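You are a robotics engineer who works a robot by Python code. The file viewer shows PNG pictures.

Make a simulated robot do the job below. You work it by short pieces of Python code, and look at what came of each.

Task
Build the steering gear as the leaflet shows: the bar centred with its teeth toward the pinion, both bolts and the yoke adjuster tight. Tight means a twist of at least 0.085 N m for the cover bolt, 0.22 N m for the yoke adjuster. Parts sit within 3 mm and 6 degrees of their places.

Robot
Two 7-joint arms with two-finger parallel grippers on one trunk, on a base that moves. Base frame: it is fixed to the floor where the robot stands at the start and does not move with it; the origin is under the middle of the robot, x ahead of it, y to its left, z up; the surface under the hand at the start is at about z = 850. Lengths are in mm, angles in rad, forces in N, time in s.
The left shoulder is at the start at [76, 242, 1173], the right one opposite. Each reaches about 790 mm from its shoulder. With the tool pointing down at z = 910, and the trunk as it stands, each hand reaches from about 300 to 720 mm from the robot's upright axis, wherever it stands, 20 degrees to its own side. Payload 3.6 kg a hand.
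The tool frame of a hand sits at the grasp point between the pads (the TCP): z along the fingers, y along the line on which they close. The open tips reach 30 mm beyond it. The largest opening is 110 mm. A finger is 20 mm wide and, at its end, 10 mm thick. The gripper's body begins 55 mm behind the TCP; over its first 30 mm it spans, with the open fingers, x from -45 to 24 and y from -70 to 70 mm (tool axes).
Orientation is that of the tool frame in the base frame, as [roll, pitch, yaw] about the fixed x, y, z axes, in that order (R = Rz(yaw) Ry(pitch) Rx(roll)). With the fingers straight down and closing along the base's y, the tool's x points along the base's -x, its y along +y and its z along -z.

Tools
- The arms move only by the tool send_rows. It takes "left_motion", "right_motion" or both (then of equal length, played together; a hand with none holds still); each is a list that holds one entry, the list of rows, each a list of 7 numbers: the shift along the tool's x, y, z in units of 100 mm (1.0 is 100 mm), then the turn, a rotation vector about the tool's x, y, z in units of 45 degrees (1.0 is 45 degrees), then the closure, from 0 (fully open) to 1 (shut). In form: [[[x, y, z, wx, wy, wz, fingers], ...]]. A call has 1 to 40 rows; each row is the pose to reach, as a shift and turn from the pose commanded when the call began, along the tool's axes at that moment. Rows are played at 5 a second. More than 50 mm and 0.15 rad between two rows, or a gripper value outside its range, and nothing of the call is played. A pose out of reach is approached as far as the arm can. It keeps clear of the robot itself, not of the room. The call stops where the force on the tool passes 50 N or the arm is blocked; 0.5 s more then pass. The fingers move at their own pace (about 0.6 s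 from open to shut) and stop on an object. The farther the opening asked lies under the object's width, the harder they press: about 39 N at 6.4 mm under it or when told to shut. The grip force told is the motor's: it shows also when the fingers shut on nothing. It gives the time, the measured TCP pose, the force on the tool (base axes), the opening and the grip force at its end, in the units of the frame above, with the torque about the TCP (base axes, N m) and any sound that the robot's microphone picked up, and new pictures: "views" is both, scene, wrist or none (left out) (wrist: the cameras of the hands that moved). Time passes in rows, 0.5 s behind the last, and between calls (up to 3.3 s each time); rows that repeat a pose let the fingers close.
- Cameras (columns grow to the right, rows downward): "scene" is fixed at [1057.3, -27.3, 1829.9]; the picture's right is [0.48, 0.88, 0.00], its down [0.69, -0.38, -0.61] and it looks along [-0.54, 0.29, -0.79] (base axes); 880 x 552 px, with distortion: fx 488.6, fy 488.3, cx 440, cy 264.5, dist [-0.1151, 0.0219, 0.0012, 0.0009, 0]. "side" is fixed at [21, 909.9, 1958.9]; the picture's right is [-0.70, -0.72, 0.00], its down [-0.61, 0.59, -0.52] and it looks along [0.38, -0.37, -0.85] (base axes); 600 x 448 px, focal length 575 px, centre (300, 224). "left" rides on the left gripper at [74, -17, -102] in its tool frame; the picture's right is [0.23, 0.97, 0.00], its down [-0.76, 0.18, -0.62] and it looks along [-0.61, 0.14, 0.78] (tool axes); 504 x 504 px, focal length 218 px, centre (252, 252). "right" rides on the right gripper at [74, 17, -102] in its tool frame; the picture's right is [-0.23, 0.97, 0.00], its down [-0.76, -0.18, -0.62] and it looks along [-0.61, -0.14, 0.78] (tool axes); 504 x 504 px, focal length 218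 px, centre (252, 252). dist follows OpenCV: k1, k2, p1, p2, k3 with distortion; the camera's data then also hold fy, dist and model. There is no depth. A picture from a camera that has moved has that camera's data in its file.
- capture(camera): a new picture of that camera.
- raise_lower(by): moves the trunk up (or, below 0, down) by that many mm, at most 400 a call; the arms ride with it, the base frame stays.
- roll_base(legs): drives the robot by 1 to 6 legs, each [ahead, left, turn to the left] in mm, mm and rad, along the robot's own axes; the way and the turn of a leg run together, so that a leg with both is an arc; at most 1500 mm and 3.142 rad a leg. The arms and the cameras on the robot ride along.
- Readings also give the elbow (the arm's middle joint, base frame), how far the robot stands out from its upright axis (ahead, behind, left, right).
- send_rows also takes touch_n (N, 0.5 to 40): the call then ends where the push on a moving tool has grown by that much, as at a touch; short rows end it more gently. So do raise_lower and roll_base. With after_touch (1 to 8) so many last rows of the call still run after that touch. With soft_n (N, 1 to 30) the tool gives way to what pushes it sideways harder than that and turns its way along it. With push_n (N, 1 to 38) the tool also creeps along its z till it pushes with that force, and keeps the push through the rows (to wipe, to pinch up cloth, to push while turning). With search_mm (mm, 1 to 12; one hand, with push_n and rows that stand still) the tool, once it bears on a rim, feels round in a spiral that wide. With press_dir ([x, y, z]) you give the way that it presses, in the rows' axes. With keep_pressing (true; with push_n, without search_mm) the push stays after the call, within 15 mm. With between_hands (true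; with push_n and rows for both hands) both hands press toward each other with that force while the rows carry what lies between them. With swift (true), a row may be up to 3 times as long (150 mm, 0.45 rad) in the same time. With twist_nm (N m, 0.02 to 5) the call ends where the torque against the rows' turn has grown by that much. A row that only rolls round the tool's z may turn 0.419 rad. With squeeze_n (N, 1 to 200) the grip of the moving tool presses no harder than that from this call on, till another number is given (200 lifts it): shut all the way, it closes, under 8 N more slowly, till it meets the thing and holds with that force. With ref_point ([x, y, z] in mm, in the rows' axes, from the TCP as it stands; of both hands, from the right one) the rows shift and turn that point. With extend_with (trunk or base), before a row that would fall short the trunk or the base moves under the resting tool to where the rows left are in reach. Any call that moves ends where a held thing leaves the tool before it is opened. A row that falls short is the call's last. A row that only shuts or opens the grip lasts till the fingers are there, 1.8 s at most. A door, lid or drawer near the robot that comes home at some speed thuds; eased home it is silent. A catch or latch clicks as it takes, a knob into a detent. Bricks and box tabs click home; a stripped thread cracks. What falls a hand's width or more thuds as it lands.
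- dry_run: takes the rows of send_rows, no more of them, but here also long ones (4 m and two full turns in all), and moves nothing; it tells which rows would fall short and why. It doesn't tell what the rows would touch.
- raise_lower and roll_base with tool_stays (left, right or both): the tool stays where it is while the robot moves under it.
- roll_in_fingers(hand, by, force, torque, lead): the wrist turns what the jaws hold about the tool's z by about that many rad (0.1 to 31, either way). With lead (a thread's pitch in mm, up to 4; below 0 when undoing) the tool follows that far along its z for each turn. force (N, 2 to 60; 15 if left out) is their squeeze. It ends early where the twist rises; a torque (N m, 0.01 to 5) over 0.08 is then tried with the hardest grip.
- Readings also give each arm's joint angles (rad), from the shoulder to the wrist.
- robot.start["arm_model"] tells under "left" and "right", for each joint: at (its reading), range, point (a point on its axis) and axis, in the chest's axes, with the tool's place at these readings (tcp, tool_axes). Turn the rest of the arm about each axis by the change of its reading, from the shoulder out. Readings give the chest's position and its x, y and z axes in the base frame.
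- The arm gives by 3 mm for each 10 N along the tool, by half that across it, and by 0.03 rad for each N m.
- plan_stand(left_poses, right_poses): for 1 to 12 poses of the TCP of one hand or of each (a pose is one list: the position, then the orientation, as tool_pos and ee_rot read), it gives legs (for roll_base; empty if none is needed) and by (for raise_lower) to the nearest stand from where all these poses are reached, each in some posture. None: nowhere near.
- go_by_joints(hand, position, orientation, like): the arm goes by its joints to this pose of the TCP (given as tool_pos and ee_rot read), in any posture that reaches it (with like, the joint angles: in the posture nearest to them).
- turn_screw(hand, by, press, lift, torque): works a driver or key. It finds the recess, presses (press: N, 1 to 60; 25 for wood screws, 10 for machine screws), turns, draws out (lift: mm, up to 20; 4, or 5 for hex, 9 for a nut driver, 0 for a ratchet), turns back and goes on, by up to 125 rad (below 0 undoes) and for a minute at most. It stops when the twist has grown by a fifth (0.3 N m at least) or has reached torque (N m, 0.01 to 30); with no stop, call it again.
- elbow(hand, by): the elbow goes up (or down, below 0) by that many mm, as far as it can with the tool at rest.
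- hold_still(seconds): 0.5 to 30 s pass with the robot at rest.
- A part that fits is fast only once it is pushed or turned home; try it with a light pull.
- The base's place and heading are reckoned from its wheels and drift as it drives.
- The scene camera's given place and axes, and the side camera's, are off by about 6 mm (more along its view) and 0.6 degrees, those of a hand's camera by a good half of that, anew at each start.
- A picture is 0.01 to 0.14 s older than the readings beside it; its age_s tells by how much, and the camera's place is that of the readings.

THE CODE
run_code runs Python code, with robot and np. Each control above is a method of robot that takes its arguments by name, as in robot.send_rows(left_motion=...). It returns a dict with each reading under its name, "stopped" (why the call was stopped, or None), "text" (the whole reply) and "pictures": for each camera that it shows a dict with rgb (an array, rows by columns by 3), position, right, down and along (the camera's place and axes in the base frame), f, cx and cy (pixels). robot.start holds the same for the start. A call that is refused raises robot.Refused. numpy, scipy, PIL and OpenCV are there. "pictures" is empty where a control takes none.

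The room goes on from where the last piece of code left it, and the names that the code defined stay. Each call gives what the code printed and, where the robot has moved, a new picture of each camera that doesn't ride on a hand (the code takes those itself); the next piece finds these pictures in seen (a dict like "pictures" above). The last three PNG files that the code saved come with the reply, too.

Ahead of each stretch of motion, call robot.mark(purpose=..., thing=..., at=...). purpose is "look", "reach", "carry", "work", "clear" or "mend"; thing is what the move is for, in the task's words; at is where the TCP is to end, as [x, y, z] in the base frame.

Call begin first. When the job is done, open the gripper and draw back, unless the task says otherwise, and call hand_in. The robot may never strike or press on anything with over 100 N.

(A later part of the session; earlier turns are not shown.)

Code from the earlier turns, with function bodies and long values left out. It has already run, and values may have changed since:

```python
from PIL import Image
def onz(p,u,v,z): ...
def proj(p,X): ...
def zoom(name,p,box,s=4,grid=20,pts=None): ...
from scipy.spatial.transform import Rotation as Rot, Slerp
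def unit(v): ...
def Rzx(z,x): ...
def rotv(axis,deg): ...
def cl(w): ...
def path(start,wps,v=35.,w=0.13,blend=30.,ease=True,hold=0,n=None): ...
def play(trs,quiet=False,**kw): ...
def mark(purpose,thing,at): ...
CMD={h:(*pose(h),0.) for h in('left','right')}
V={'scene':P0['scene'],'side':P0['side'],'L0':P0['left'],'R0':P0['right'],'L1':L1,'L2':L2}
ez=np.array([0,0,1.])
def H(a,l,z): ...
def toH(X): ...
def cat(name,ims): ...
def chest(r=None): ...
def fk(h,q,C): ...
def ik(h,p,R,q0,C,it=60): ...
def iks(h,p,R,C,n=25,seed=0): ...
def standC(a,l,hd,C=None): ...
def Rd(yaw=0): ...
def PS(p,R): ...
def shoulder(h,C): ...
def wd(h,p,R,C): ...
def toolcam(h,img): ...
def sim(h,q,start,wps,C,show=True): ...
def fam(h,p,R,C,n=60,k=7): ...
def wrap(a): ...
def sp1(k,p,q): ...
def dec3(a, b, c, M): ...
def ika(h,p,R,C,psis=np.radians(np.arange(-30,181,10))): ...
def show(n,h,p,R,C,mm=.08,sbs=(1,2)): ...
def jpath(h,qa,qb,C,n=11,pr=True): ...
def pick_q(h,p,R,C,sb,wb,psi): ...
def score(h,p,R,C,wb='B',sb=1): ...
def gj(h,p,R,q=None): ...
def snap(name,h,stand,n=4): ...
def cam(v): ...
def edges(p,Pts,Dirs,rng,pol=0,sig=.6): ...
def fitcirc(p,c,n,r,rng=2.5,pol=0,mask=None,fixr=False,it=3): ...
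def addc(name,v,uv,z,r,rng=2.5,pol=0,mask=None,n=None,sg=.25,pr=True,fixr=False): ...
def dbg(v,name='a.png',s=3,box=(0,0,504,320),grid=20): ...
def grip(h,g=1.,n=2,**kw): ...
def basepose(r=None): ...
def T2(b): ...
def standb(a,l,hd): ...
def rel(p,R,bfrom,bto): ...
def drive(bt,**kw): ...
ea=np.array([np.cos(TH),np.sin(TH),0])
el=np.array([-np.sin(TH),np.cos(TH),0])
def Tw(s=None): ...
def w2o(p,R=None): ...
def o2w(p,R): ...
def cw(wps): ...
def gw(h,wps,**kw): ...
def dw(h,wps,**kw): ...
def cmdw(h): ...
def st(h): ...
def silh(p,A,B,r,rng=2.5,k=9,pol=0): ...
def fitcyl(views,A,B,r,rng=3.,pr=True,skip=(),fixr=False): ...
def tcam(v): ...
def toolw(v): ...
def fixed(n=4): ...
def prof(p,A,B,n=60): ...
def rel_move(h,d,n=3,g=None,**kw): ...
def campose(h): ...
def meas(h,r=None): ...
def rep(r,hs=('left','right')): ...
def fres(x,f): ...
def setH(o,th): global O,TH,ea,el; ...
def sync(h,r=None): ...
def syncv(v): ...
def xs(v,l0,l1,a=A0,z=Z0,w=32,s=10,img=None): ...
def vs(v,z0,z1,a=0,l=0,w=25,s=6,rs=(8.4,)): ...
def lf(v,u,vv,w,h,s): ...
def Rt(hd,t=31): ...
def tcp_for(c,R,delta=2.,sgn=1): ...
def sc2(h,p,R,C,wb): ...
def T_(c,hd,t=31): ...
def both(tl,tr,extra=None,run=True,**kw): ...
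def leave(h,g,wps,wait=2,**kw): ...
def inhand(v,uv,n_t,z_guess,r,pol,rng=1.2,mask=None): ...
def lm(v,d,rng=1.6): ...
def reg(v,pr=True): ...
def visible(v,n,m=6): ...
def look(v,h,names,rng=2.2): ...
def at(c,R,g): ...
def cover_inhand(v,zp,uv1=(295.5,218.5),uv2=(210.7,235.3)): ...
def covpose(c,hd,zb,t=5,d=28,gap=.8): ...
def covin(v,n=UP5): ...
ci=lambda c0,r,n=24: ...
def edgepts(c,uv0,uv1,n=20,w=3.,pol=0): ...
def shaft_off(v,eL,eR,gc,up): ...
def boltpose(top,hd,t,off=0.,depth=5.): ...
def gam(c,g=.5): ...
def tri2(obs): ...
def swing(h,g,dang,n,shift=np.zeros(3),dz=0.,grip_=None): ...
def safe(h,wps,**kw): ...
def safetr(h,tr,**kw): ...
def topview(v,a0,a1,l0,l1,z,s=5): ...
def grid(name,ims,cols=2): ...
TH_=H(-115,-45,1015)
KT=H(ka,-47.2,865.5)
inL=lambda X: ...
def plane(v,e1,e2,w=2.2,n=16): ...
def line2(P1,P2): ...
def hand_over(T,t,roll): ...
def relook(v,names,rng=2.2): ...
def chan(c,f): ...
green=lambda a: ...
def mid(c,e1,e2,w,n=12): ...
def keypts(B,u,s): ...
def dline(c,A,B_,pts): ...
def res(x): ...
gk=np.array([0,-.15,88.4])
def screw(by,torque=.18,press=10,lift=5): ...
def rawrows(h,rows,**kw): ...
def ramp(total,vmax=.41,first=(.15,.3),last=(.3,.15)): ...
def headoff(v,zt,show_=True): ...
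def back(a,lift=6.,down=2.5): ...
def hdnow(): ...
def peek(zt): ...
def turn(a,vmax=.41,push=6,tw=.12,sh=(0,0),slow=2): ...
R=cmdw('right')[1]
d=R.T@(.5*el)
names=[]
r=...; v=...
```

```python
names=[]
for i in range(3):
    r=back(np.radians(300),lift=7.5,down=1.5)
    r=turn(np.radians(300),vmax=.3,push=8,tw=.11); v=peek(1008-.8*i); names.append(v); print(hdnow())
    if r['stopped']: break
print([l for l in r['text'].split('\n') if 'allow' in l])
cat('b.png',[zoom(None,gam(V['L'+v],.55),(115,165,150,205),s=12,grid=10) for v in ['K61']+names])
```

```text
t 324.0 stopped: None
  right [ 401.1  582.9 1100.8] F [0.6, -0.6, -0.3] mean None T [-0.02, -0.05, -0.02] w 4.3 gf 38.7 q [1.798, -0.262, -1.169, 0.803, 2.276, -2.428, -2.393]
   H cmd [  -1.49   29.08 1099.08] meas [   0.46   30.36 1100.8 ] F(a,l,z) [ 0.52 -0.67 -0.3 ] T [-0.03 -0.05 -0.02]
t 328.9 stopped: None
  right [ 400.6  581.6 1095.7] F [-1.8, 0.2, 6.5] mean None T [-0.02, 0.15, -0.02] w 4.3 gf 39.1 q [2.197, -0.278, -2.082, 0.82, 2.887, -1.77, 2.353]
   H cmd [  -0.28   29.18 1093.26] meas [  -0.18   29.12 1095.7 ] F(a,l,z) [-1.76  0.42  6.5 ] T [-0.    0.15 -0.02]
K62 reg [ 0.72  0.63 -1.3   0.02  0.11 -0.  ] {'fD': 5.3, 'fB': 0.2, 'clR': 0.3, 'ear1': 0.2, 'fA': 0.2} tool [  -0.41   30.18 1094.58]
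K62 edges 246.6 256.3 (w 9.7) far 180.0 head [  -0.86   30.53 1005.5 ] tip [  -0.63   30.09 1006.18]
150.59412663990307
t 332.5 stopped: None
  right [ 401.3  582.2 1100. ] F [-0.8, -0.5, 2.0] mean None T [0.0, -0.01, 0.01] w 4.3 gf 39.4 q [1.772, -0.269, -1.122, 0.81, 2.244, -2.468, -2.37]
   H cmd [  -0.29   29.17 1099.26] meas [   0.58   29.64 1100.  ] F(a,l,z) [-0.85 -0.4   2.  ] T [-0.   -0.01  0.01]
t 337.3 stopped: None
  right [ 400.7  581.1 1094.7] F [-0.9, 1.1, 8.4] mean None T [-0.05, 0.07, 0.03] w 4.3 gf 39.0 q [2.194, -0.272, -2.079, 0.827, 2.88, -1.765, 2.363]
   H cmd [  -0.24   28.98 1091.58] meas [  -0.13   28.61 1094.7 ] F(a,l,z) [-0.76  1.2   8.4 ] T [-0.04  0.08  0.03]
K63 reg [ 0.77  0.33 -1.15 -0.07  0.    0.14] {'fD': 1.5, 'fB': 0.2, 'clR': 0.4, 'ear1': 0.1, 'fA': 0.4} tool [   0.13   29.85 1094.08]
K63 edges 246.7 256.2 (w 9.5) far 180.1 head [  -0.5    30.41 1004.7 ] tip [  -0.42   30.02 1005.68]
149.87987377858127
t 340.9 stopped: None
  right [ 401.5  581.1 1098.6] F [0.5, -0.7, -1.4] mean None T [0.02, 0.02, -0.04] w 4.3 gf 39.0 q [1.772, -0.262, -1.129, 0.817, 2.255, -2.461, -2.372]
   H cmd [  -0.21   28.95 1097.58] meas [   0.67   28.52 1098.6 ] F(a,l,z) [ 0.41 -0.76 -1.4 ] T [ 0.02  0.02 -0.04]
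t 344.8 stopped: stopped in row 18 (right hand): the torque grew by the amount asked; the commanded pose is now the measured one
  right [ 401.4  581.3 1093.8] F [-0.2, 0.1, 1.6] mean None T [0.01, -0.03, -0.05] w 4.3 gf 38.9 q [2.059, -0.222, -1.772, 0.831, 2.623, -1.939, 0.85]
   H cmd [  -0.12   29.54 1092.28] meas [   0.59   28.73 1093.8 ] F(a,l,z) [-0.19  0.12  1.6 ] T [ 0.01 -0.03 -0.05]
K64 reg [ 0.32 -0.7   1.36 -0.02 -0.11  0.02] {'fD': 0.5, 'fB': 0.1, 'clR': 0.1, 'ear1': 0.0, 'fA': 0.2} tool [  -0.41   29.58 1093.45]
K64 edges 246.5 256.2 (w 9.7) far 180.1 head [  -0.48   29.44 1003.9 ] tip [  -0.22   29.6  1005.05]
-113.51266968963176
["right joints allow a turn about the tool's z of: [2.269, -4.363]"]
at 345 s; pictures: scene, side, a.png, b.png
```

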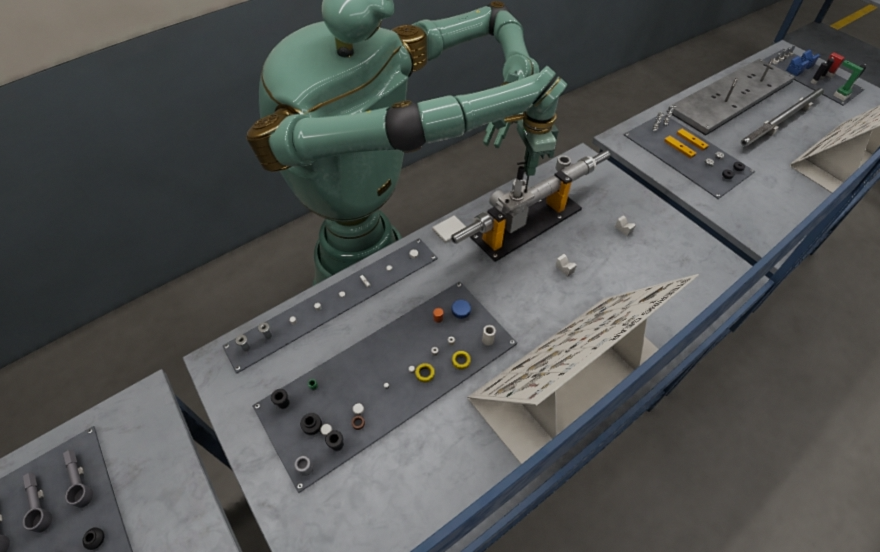

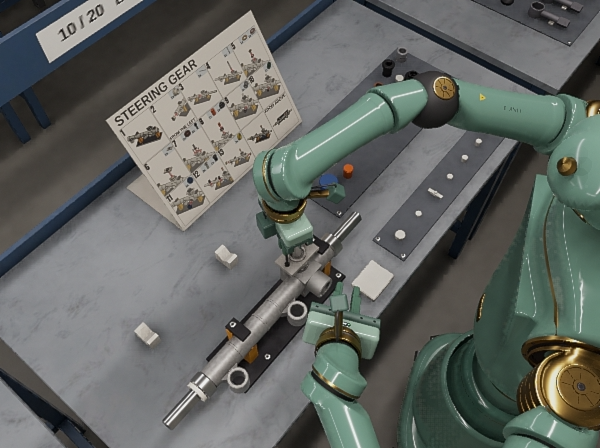

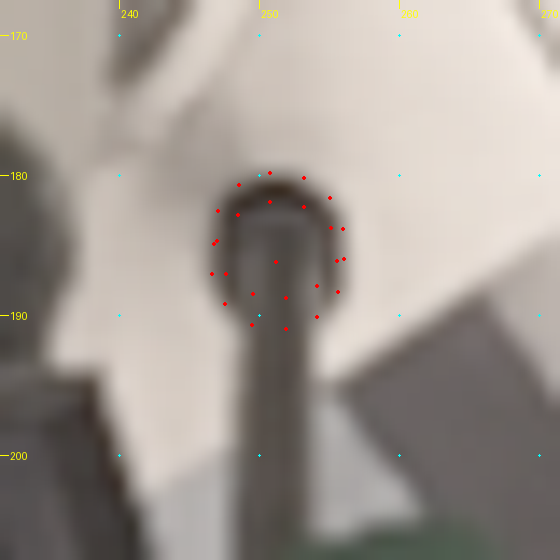

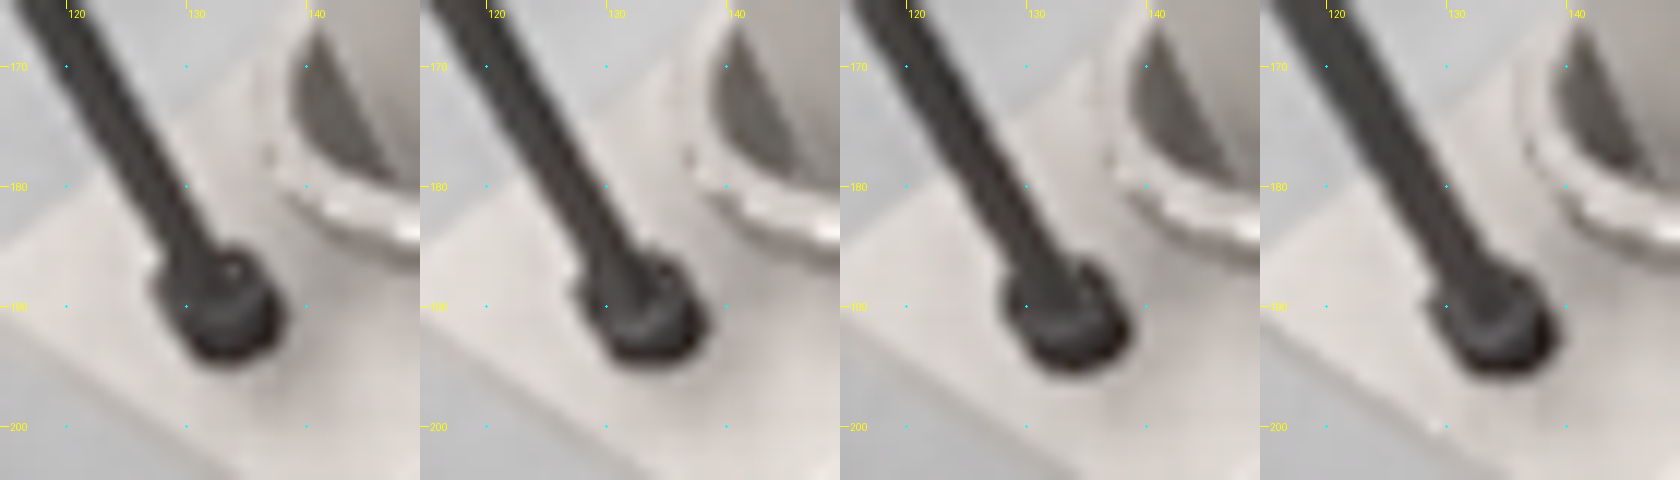

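```python
h0=hdnow()
r=rawrows('right',[(0,0,0,0)]*3+[(0,0,0,w) for w in np.arange(1,19)*.035],push_n=10,twist_nm=.17); print(h0-hdnow(),r['right_torque'],[l for l in r['text'].split('\n') if 'sound' in l or 'heard' in l or 'crack' in l])
v=peek(1006.4); cat('b.png',[zoom(None,gam(V['L'+v],.7),(80,20,220,220),s=4.5,grid=20),zoom(None,gam(V[v],.7),(130,100,330,280),s=4.5,grid=20)])
```

```text
t 347.3 stopped: stopped in row 11 (right hand): the torque grew by the amount asked; the commanded pose is now the measured one
  right [ 401.2  581.6 1093.8] F [0.0, 0.2, 0.5] mean None T [0.04, -0.01, 0.05] w 4.3 gf 39.5 q [2.073, -0.229, -1.805, 0.827, 2.649, -1.923, 1.037]
   H cmd [  -0.36   29.47 1093.53] meas [   0.42   29.05 1093.8 ] F(a,l,z) [0.02 0.2  0.5 ] T [ 0.04 -0.01  0.05]
11.632380218976593 [0.04, -0.01, 0.05] []
K65 reg [ 0.26  0.12  0.42 -0.06 -0.07  0.06] {'fD': 2.2, 'fB': 0.2, 'clR': 0.2, 'ear1': 0.2, 'fA': 0.5} tool [  -0.8    29.94 1093.68]
K65 edges 246.2 256.2 (w 10.0) far 180.1 head [  -0.54   29.52 1003.9 ] tip [  -0.44   29.69 1005.29]
at 347 s; pictures: scene, side, a.png, b.png
```

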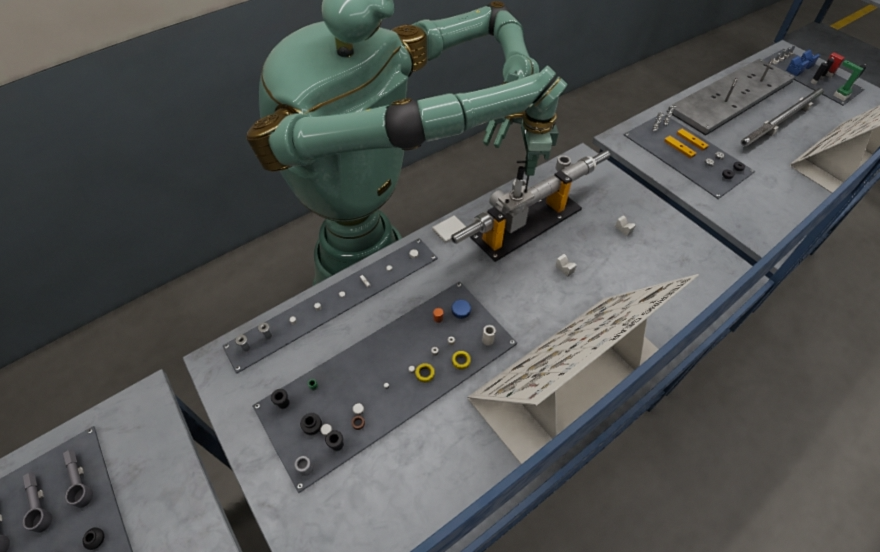

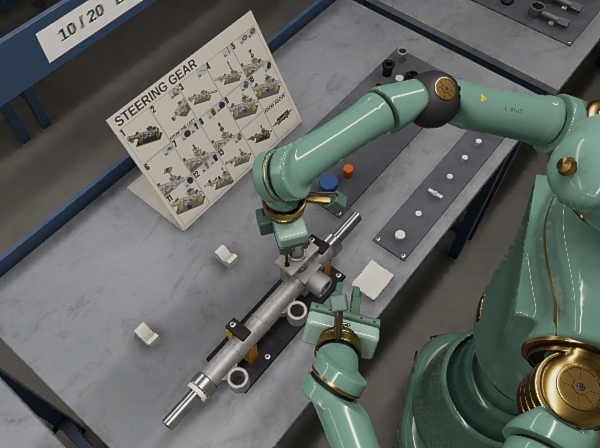

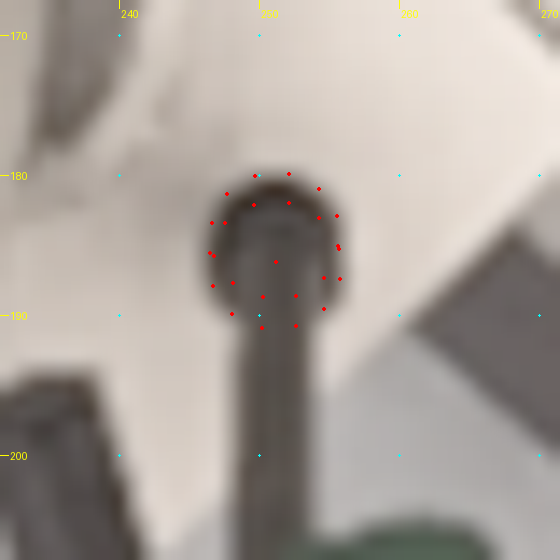

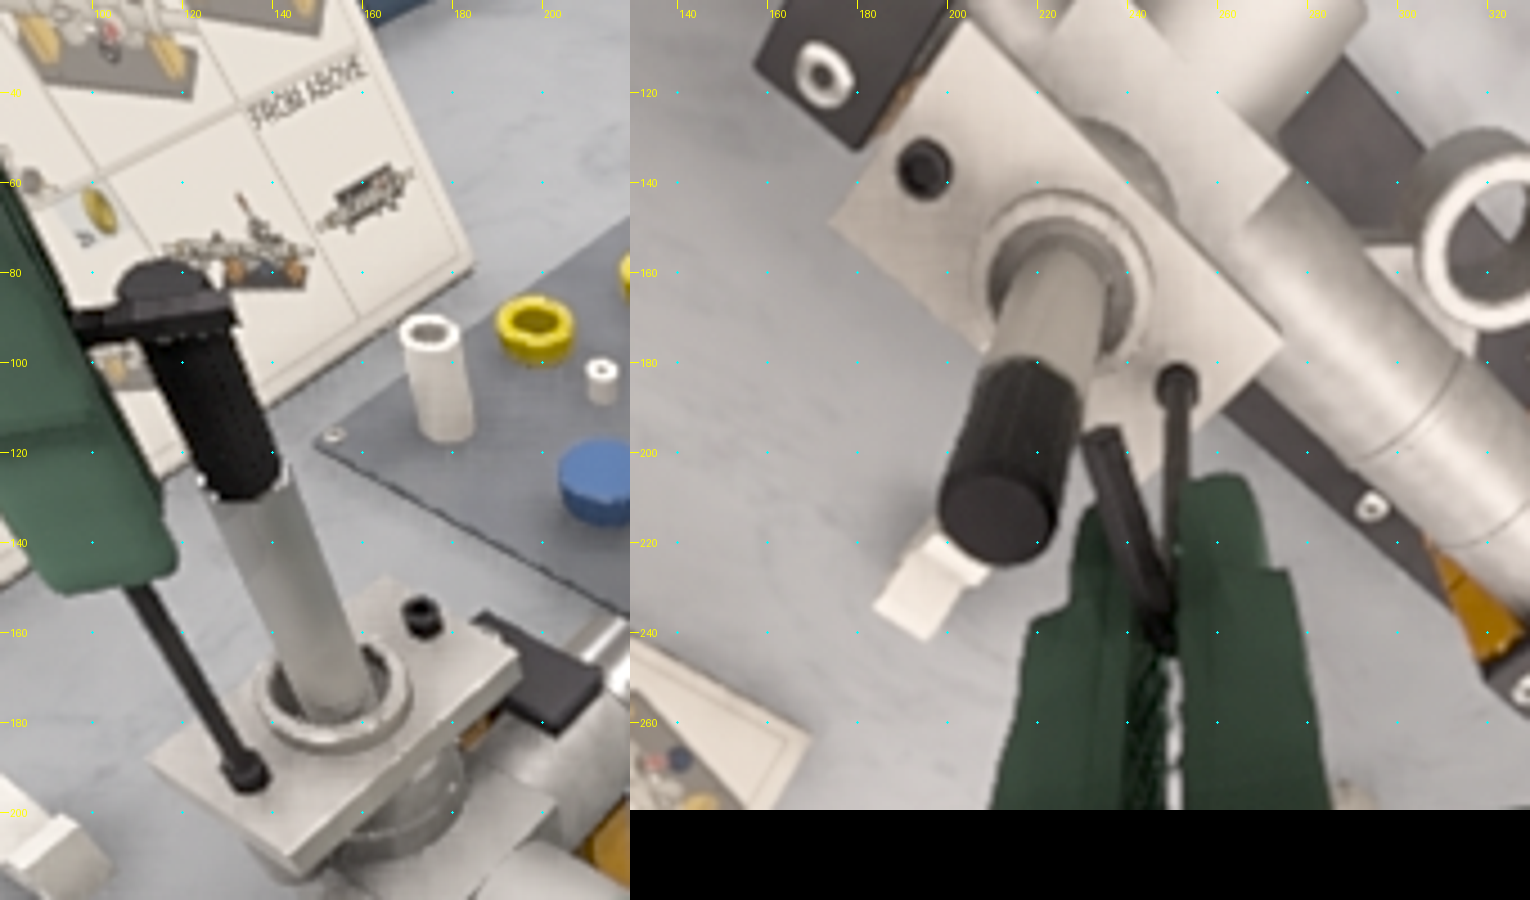

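```python
kT=np.array([-12.8,0,24.5]); ku=np.array([1.,0,0]); ks=np.array([0,-.866,.5])
(pLh,RLh),(_,RRh)=hand_over(TH_,65,-15); pRh=at(TH_,RRh,gk)
RLd=rotv(el,-28)@Rt(-90,0); pLd=at(KT+ez*1.2,RLd,kT); print(RLd@ks@ez); show('down','left',*w2o(pLd,RLd),chest(),sbs=(1,))
h0=hdnow()
wr=[(at(H(0,30,1020),Rt(h0,0),gk),Rt(h0,0),1),(at(H(-36,22,1036),Rt(h0+25,0),gk),Rt(h0+25,0),1),(at(H(-78,-30,1032),rotv(ea,14)@Rt(-55,0),gk),rotv(ea,14)@Rt(-55,0),1),(pRh,RRh,1)]
print(RRh[:,2]@el,(rotv(ea,14)@Rt(-55,0))[:,2]@el)
tr=path(CMD['right'],cw(wr),v=18,w=.14,blend=15)
tl=path(CMD['left'],cw([(pLh-RLh[:,2]*60,RLh,cl(16)),(pLh-RLh[:,2]*25,RLh,cl(16))]),v=16,w=.1,blend=20); tl=[CMD['left']]*(len(tr)-len(tl)+2)+tl
mark('carry','hex key',pRh)
r=both(tl,tr)
c=look('L70','left',['fA','clR','sA','tA','y1','y2','blue','orange','tB','sB']); c2=look('R70','right',['fA','ear1','ear2','clL'])
pr_,Rr_=toolw('R70'); P=keypts(pr_+Rr_@[0,-.15,-3.7],-Rr_[:,2],Rr_[:,0]); pl,Rl_=toolw('L70'); print(Rl_.T@(pr_+Rr_@gk-pl),Rl_.T@-Rr_[:,2],Rl_.T@Rr_[:,0])
cat('a.png',[zoom(None,gam(c,.8),(190,30,350,260),s=4.4,grid=20,pts=proj(c,P)),zoom(None,gam(c2,.6),(200,140,290,250),s=9,grid=10,pts=proj(c2,P))])
```

```text
-0.034911423056881996
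down 
    1A psi -20 .. 140 (13) best 80 [ 1.34  0.51 -1.69  2.34  1.23 -1.88 -2.61] [-274.  231. 1064.]
    1B psi -20 .. 140 (10) best 40 [ 0.67  0.38 -1.06  2.34  2.57  2.36 -1.55] [-363.  165.  921.]
0.42261826174069944 0.24192189559966773
19 every row is in reach
t 351.8 stopped: None
  left [ 277.4  531.5 1046.2] F [0.7, -0.4, 0.3] mean None T [-0.02, -0.03, 0.0] w 16.8 gf 0.0 q [1.604, 1.093, -1.595, 2.145, -0.923, 0.759, -1.429]
  right [ 299.4  459.8 1094.8] F [-0.1, -0.3, -0.8] mean None T [-0.03, 0.0, 0.03] w 4.3 gf 39.3 q [1.607, 0.323, -1.122, 2.087, 2.094, -1.953, -0.18]
   H cmd [-127.81   -7.08 1046.81] meas [-128.     -7.63 1046.2 ] F(a,l,z) [ 0.65 -0.48  0.3 ] T [-0.02 -0.03  0.  ]
   H cmd [-115.04  -82.49 1095.06] meas [-113.73  -81.26 1094.8 ] F(a,l,z) [-0.14 -0.29 -0.8 ] T [-0.03  0.    0.03]
L70 reg [-0.    0.9  -0.39  0.06  0.01 -0.02] {'fA': 0.1, 'clR': 0.2, 'sA': 6.3, 'tA': 0.2, 'y1': 0.3, 'y2': 0.1, 'blue': 0.2, 'orange': 0.2, 'tB': 0.3, 'sB': 0.2} tool [-128.22   -7.26 1046.56]
R70 reg [ 0.71  0.36  0.65  0.03 -0.13 -0.01] {'fA': 0.1, 'ear1': 0.2, 'ear2': 0.4, 'clL': 0.3} tool [-113.5   -81.96 1094.64]
[-13.15  -1.79  49.35] [ 1.  0. -0.] [ 0.   -0.87  0.5 ]
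at 352 s; pictures: scene, side, a.png
```

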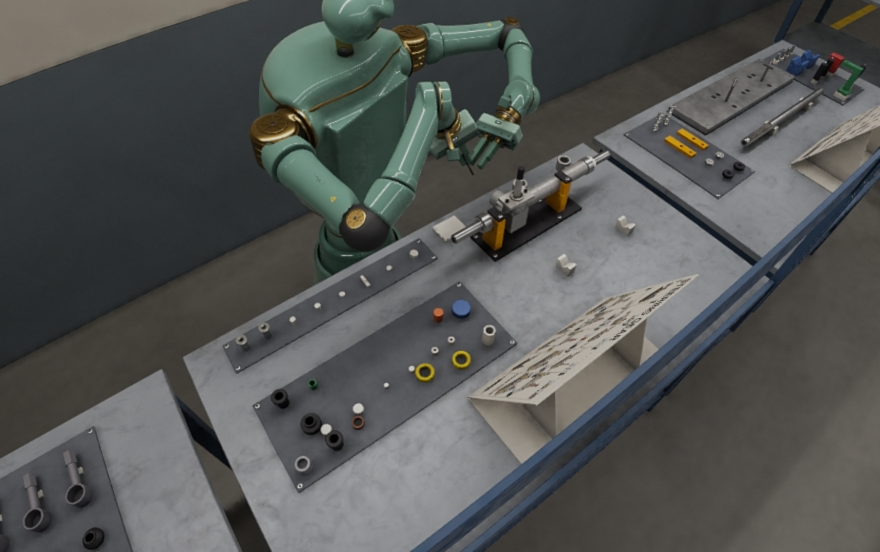

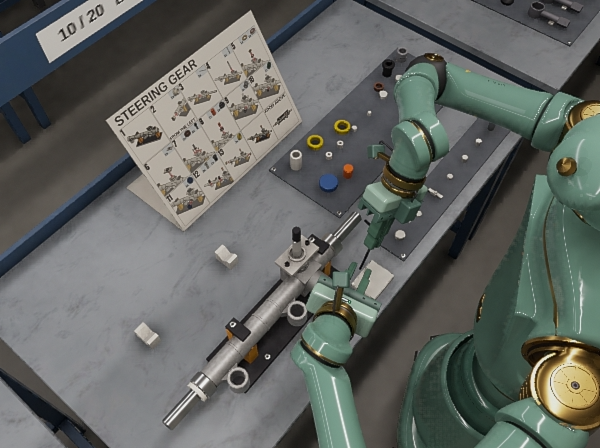

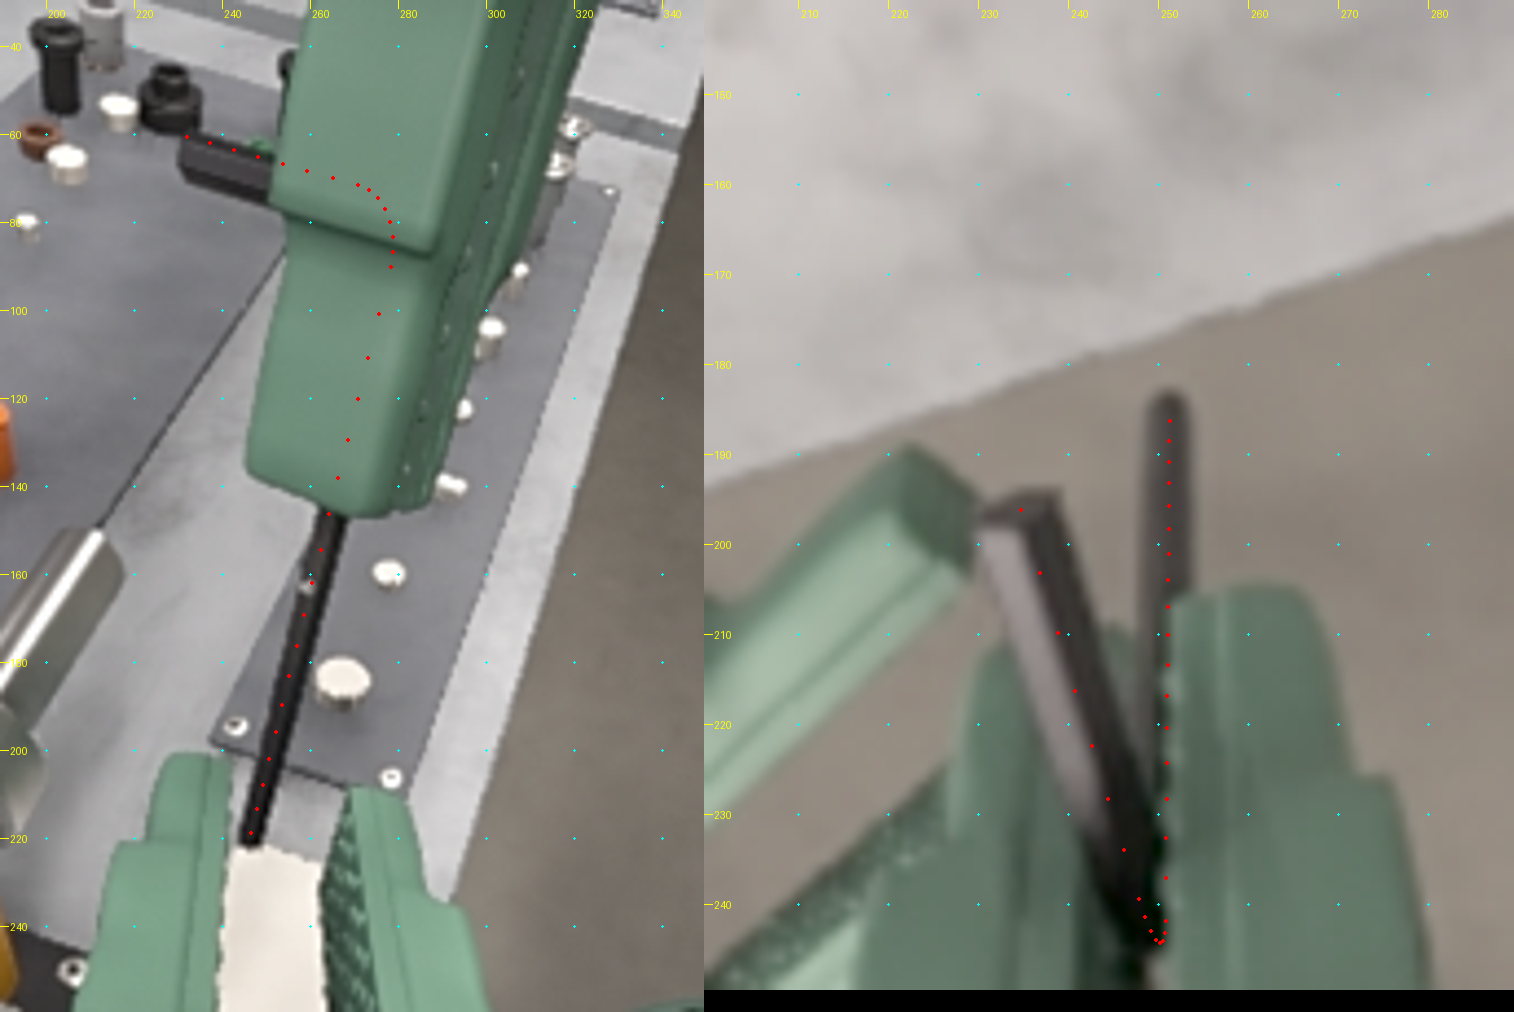

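```python
p,R,g=CMD['left']; p2=p+R@np.array([-2.2,-2.0,24.8])
pw=o2w(p2,R)[0]
RLd=rotv(el,-28)@Rt(-90,0); pLd=at(KT+ez*1.2,RLd,kT)
Rmid=Slerp([0,1],Rot.from_matrix([RLh,RLd]))(.6).as_matrix()
wl=[(H(-140,-40,975),Rmid,1),(pLd+ez*25,RLd,1),(pLd+ez*5,RLd,1)]
tl=path((p2,R,1),cw(wl),v=25,w=.11,blend=30)
pS=tcp_for(H(199.8,-579.4,855.6),Rt(-25),2.); RS=Rt(-25)
prc,Rrc=cmdw('right')[:2]
wr=[(prc-Rrc[:,2]*50,Rrc,cl(16)),(H(-40,-250,1130),Rzx(unit(-ez+.25*el+.2*ea),Rt(-20)[:,0]),cl(25)),(H(130,-520,980),RS,cl(36)),(pS+ez*30,RS,cl(36))]
tr=leave('right',cl(16),wr,wait=2,v=38,w=.14,blend=40)
tl2=[(p2,R,1)]*6+tl; print(len(tl2),len(tr))
print(both([(p2,R,g)]+tl2,[CMD['right']]+tr,run=False))
mark('reach','hex key',pw)
r=play({'left':path(CMD['left'],[(p2,R,cl(13))],v=10)+[(p2,R,cl(13)),(p2,R,1.),(p2,R,1.)]}); st('left'); st('right')
snap('L71','left',3); zoom('a.png',gam(V['L71'],.8),(190,30,350,260),s=4.4,grid=20)
```

```text
20 22
23 every row is in reach
True
t 353.7 stopped: None
  left [ 288.7  511.4 1033.7] F [-0.2, 0.0, -1.2] mean [-0.25, 0.3, 0.1] T [-0.04, 0.02, -0.01] w 3.9 gf 39.3 q [1.593, 1.025, -1.62, 2.138, -0.963, 0.686, -1.368]
   H cmd [-119.46  -27.39 1034.91] meas [-118.89  -28.81 1033.7 ] F(a,l,z) [-0.2   0.02 -1.2 ] T [-0.04  0.02 -0.01]
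   H cmd [-115.04  -82.49 1095.06] meas [-113.34  -81.4  1095.  ] F(a,l,z) [-0.17  0.22  0.4 ] T [ 0.05 -0.04  0.04]
at 354 s; pictures: scene, side, a.png
```

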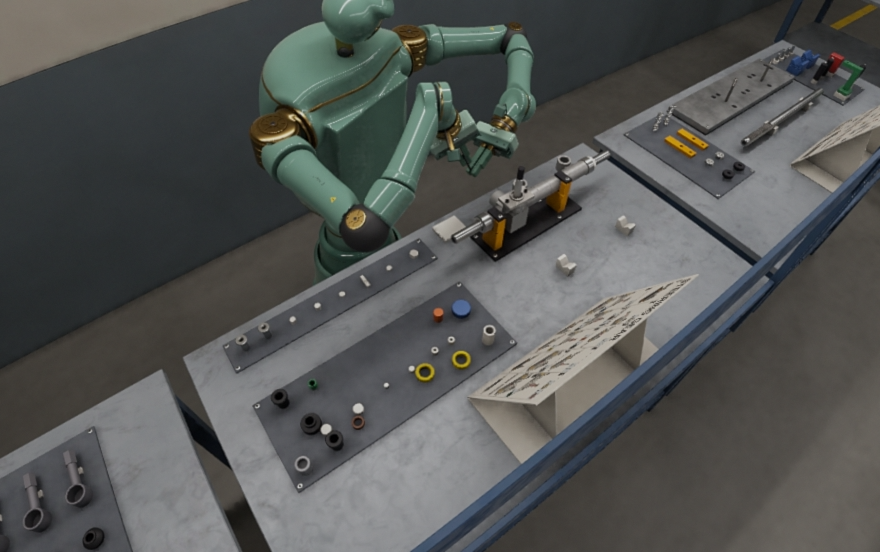

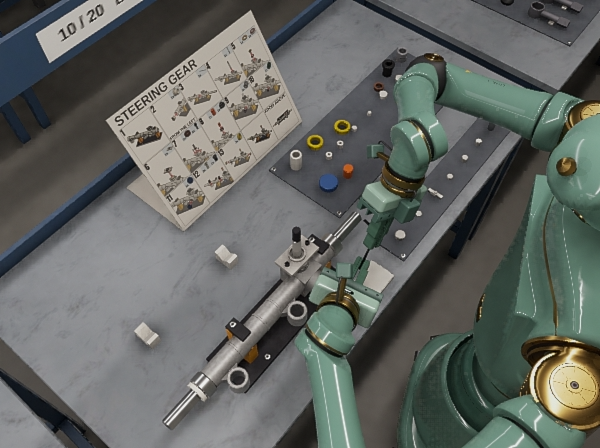

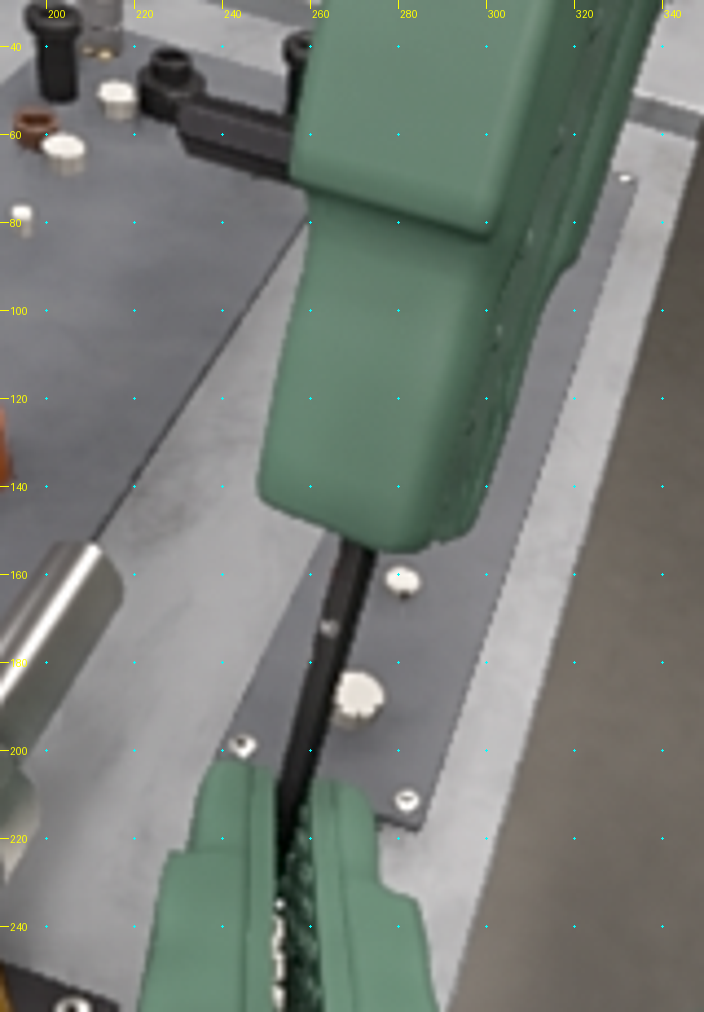

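```python
mark('reach','seal',pS)
r=both(tl2,tr)
c=look('L72','left',['fA','fD']); c2=look('R72','right',['pg1','pg2','pg3','pg4','y2','tB','tC','tD','p2'])
Image.fromarray(c['rgb']).resize((1008,1008)).save('a.png'); Image.fromarray(c2['rgb']).resize((1008,1008)).save('b.png')
pl,Rl_=toolw('L72'); print(toH(pl+Rl_@kT),toH(pl+Rl_@(kT+92*ku)),toH(pl+Rl_@(kT+92*ku+33*ks)))
```

```text
22 every row is in reach
t 358.8 stopped: None
  left [273.  478.2 892.6] F [0.6, 0.2, 0.2] mean None T [-0.01, 0.02, -0.01] w 3.9 gf 38.9 q [1.944, 0.272, -2.236, 2.344, -2.775, 1.347, 0.038]
  right [657.9  -1.1 914.9] F [-0.2, 0.5, -0.7] mean None T [0.01, -0.03, 0.01] w 35.7 gf 0.0 q [0.993, 1.349, -1.018, 1.7, 1.304, -1.442, -1.487]
   H cmd [-140.4   -60.    893.33] meas [-138.03  -60.16  892.6 ] F(a,l,z) [0.62 0.13 0.2 ] T [-0.01  0.02 -0.01]
   H cmd [ 191.36 -575.47  916.21] meas [ 193.84 -577.59  914.9 ] F(a,l,z) [-0.14  0.52 -0.7 ] T [ 0.01 -0.03  0.01]
L72 reg [-0.31  1.18  0.03  0.05  0.03  0.04] {'fA': 0.1, 'fD': 0.1} tool [-138.04  -59.54  891.54]
R72 reg [ 1.63  0.62  0.04  0.04 -0.08  0.03] {'pg3': 0.1, 'pg4': 0.2} tool [ 193.34 -576.21  914.05]
[-126.47  -46.76  869.94] [-126.82 -138.76  869.8 ] [ -93.84 -138.88  868.69]
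at 359 s; pictures: scene, side, a.png, b.png
```

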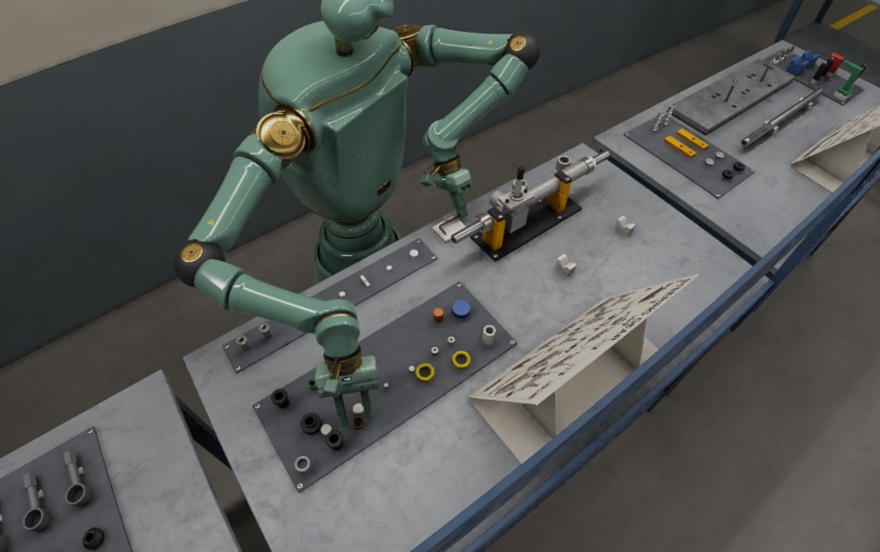

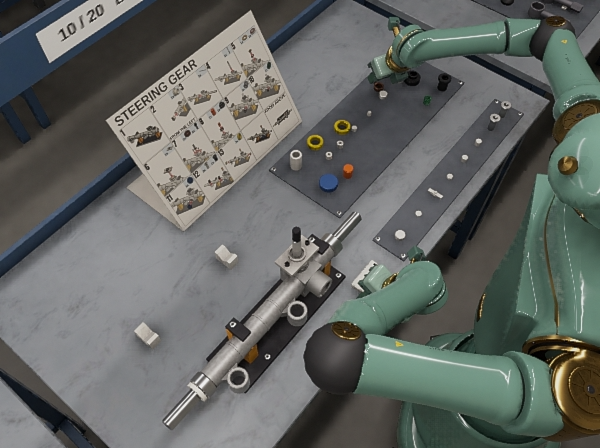

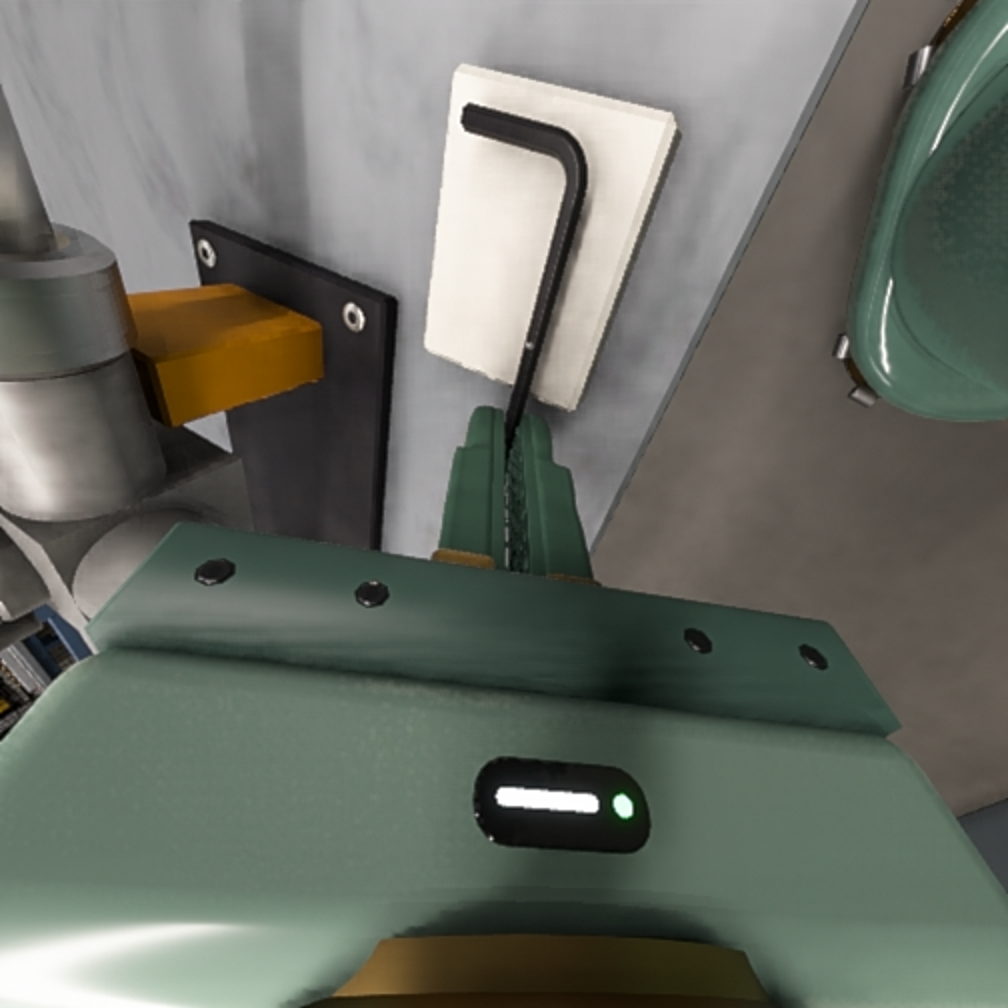

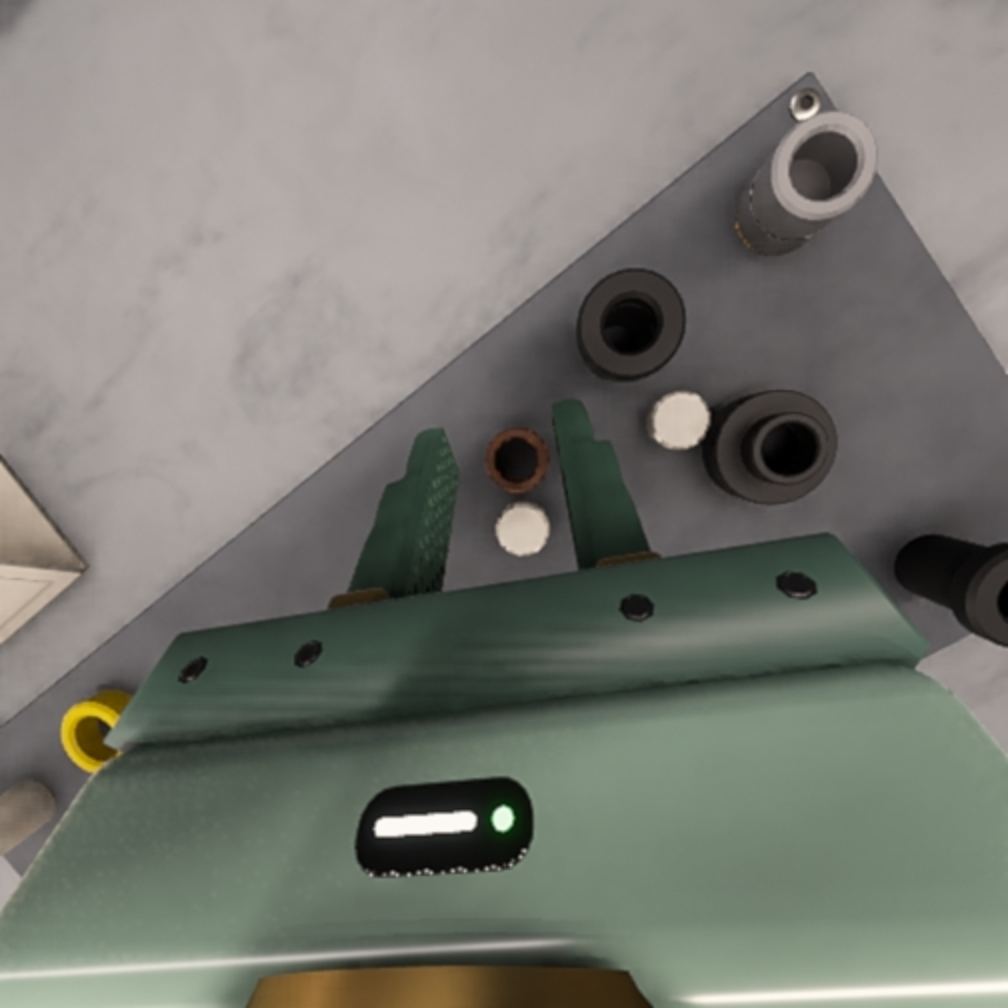

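```python
c2=cam('R72')
for nm,uv,z,r_,pol in [('seal out',(258.3,230),863.4,12.5,0),('seal in',(258.3,229.5),863.4,9,1),('bb2 fl',(315.8,161),891.6,16,1),('bb2 in',(315.8,161),891.6,8.5,1),('yoke out',(412,82.5),882,14.7,-1),('yoke in',(412,82),882,10,1),('dust top',(393,224),876.8,11.5,0),('dust in',(393,224),876.8,9,1)]:
    p1,rr,s=fitcirc(c2,onz(c2,*uv,z),ez,r_,1.6,pol); print(nm,toH(p1),'%.2f %.2f'%(rr,s))
cat('a.png',[zoom(None,gam(c2,.6),(230,200,290,285),s=8,grid=10),zoom(None,gam(c2,.6),(345,40,450,260),s=4.5,grid=20)])
zoom('b.png',gam(V['L36'],.6),(185,0,285,65),s=11,grid=10)
```

```text
seal out [ 198.86 -579.77  863.4 ] 13.26 0.17
seal in [ 198.91 -579.4   863.4 ] 9.14 0.31
bb2 fl [ 211.65 -636.92  891.6 ] 16.83 0.06
bb2 in [ 211.88 -637.34  891.6 ] 9.72 0.05
yoke out [ 215.44 -710.58  882.  ] 14.90 0.10
yoke in [ 215.4  -710.65  882.  ] 9.63 0.08
dust top [ 146.79 -659.52  876.8 ] 10.84 0.32
dust in [ 145.62 -660.51  876.8 ] 9.54 0.05
at 359 s; pictures: a.png, b.png
```

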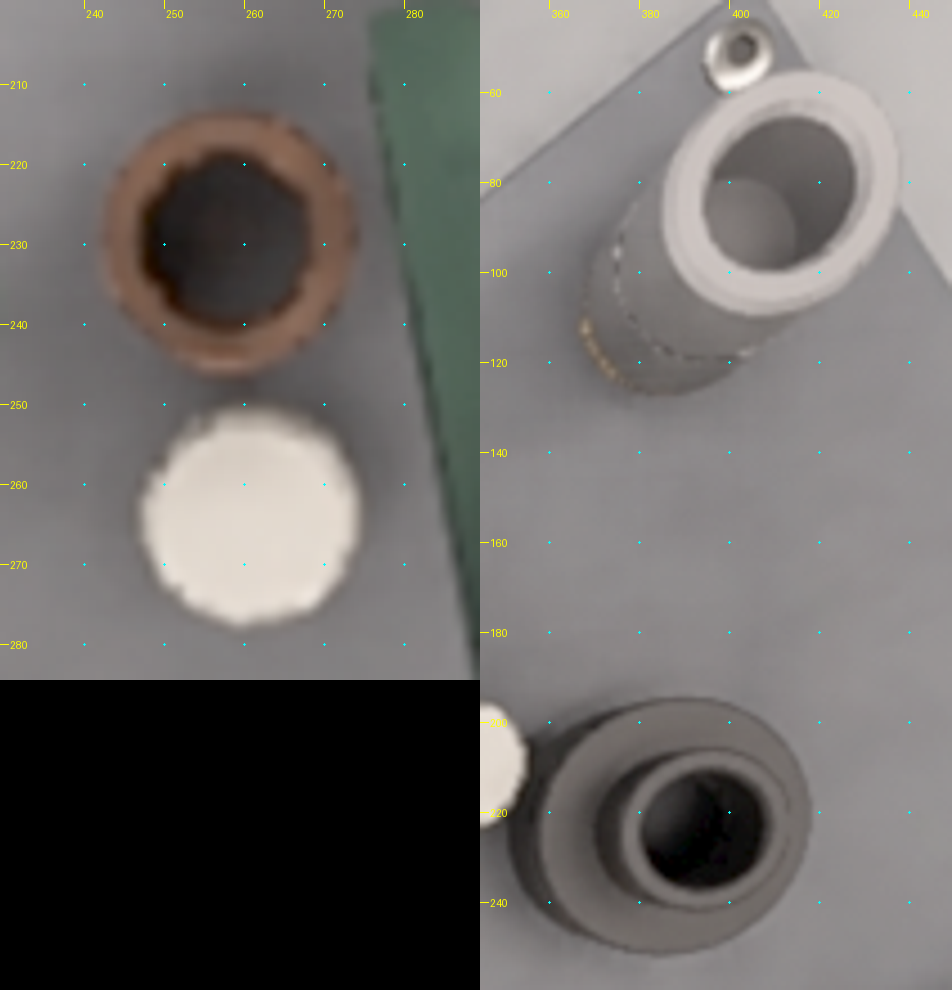

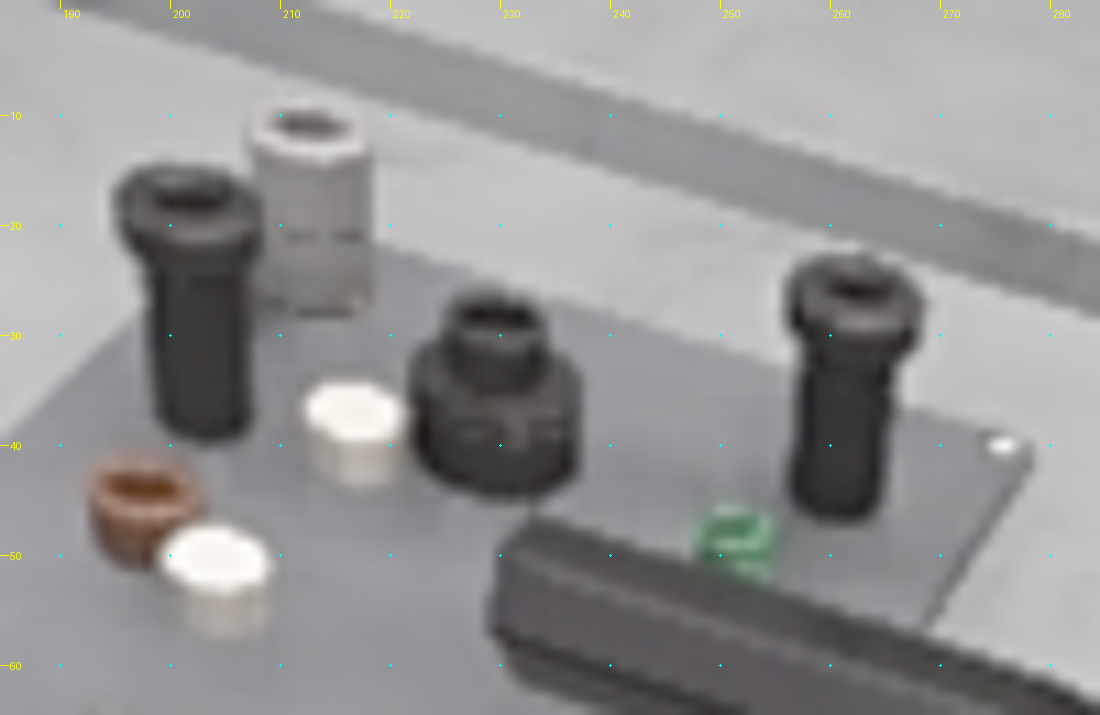

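```python
mark('carry','hex key',pLd)
r=rel_move('left',-ez*4.2-ea*2,n=3,touch_n=2)
seal=H(198.9,-579.6,863.4)
pS=tcp_for(np.r_[seal[:2],855.7],RS,2.); off=toolw('R72')[0]-cmdw('right')[0]
pl0,Rl0=cmdw('left')[:2]
RLs=rotv(ez,12)@RLh; pLs=H(-144,55,1080)
tl=leave('left',cl(11),[(pl0-Rl0[:,2]*30,Rl0,cl(11)),(H(-150,0,1010),Slerp([0,1],Rot.from_matrix([Rl0,RLs]))(.55).as_matrix(),cl(18)),(pLs,RLs,cl(18))],wait=3,v=28,w=.13,blend=25)
tr=[CMD['right']]*2+path(CMD['right'],cw([(pS-off+ez*8,RS,cl(34)),(pS-off,RS,cl(34))]),v=8,blend=4)
mark('reach','seal',pS)
r=both(tl,tr)
c2=look('R73','right',['pg3','pg4']); pt,Rt_=toolw('R73'); p1,rr,s=fitcirc(c2,seal,ez,12.9,1.6,0); print(toH(p1),rr,s,Rt_.T@(p1-pt),RS.T@(seal-pS))
c=look('L73','left',['y1','y2','blue','orange','tB','sB'])
cat('a.png',[zoom(None,gam(c2,.6),(200,170,320,290),s=6,grid=10),zoom(None,gam(c,.8),(90,60,330,280),s=3.3,grid=20)])
```

```text
t 359.9 stopped: None
  left [268.6 477.5 888.7] F [-0.3, -0.5, 0.4] mean None T [0.03, -0.01, 0.02] w 3.9 gf 38.6 q [1.936, 0.269, -2.243, 2.349, -2.794, 1.356, 0.049]
   H cmd [-142.4   -60.    889.13] meas [-142.48  -60.39  888.7 ] F(a,l,z) [-0.36 -0.46  0.4 ] T [ 0.03 -0.01  0.02]
15 every row is in reach
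t 363.6 stopped: None
  left [ 254.9  591.5 1079.3] F [0.5, -0.1, 0.6] mean None T [0.0, 0.04, -0.03] w 17.8 gf 0.0 q [1.915, 1.328, -1.845, 2.224, -0.822, 0.709, -1.401]
  right [654.    3.  887.9] F [-0.1, 0.0, 0.2] mean None T [0.03, -0.02, 0.0] w 33.8 gf 0.0 q [0.948, 1.326, -1.038, 1.681, 1.234, -1.375, -1.47]
   H cmd [-144.   55. 1080.] meas [-144.     54.42 1079.3 ] F(a,l,z) [ 0.48 -0.16  0.6 ] T [ 0.    0.04 -0.03]
   H cmd [ 188.49 -574.92  888.47] meas [ 190.4 -573.1  887.9] F(a,l,z) [-0.1   0.01  0.2 ] T [ 0.03 -0.02  0.  ]
R73 reg [ 0.95  0.26 -0.97  0.01 -0.05 -0.07] {'pg3': 0.3, 'pg4': 0.2} tool [ 190.69 -573.68  885.73]
[ 199.21 -579.85  863.4 ] 12.32644598660453 0.2364379525456048 [-2.57  1.98 24.47] [-3.82 -0.   24.43]
L73 reg [-0.33  0.25 -0.39  0.06  0.01 -0.02] {'y1': 0.2, 'y2': 0.1, 'blue': 0.2, 'orange': 0.4, 'tB': 0.2, 'sB': 0.2} tool [-143.66   54.66 1078.21]
at 364 s; pictures: scene, side, a.png
```

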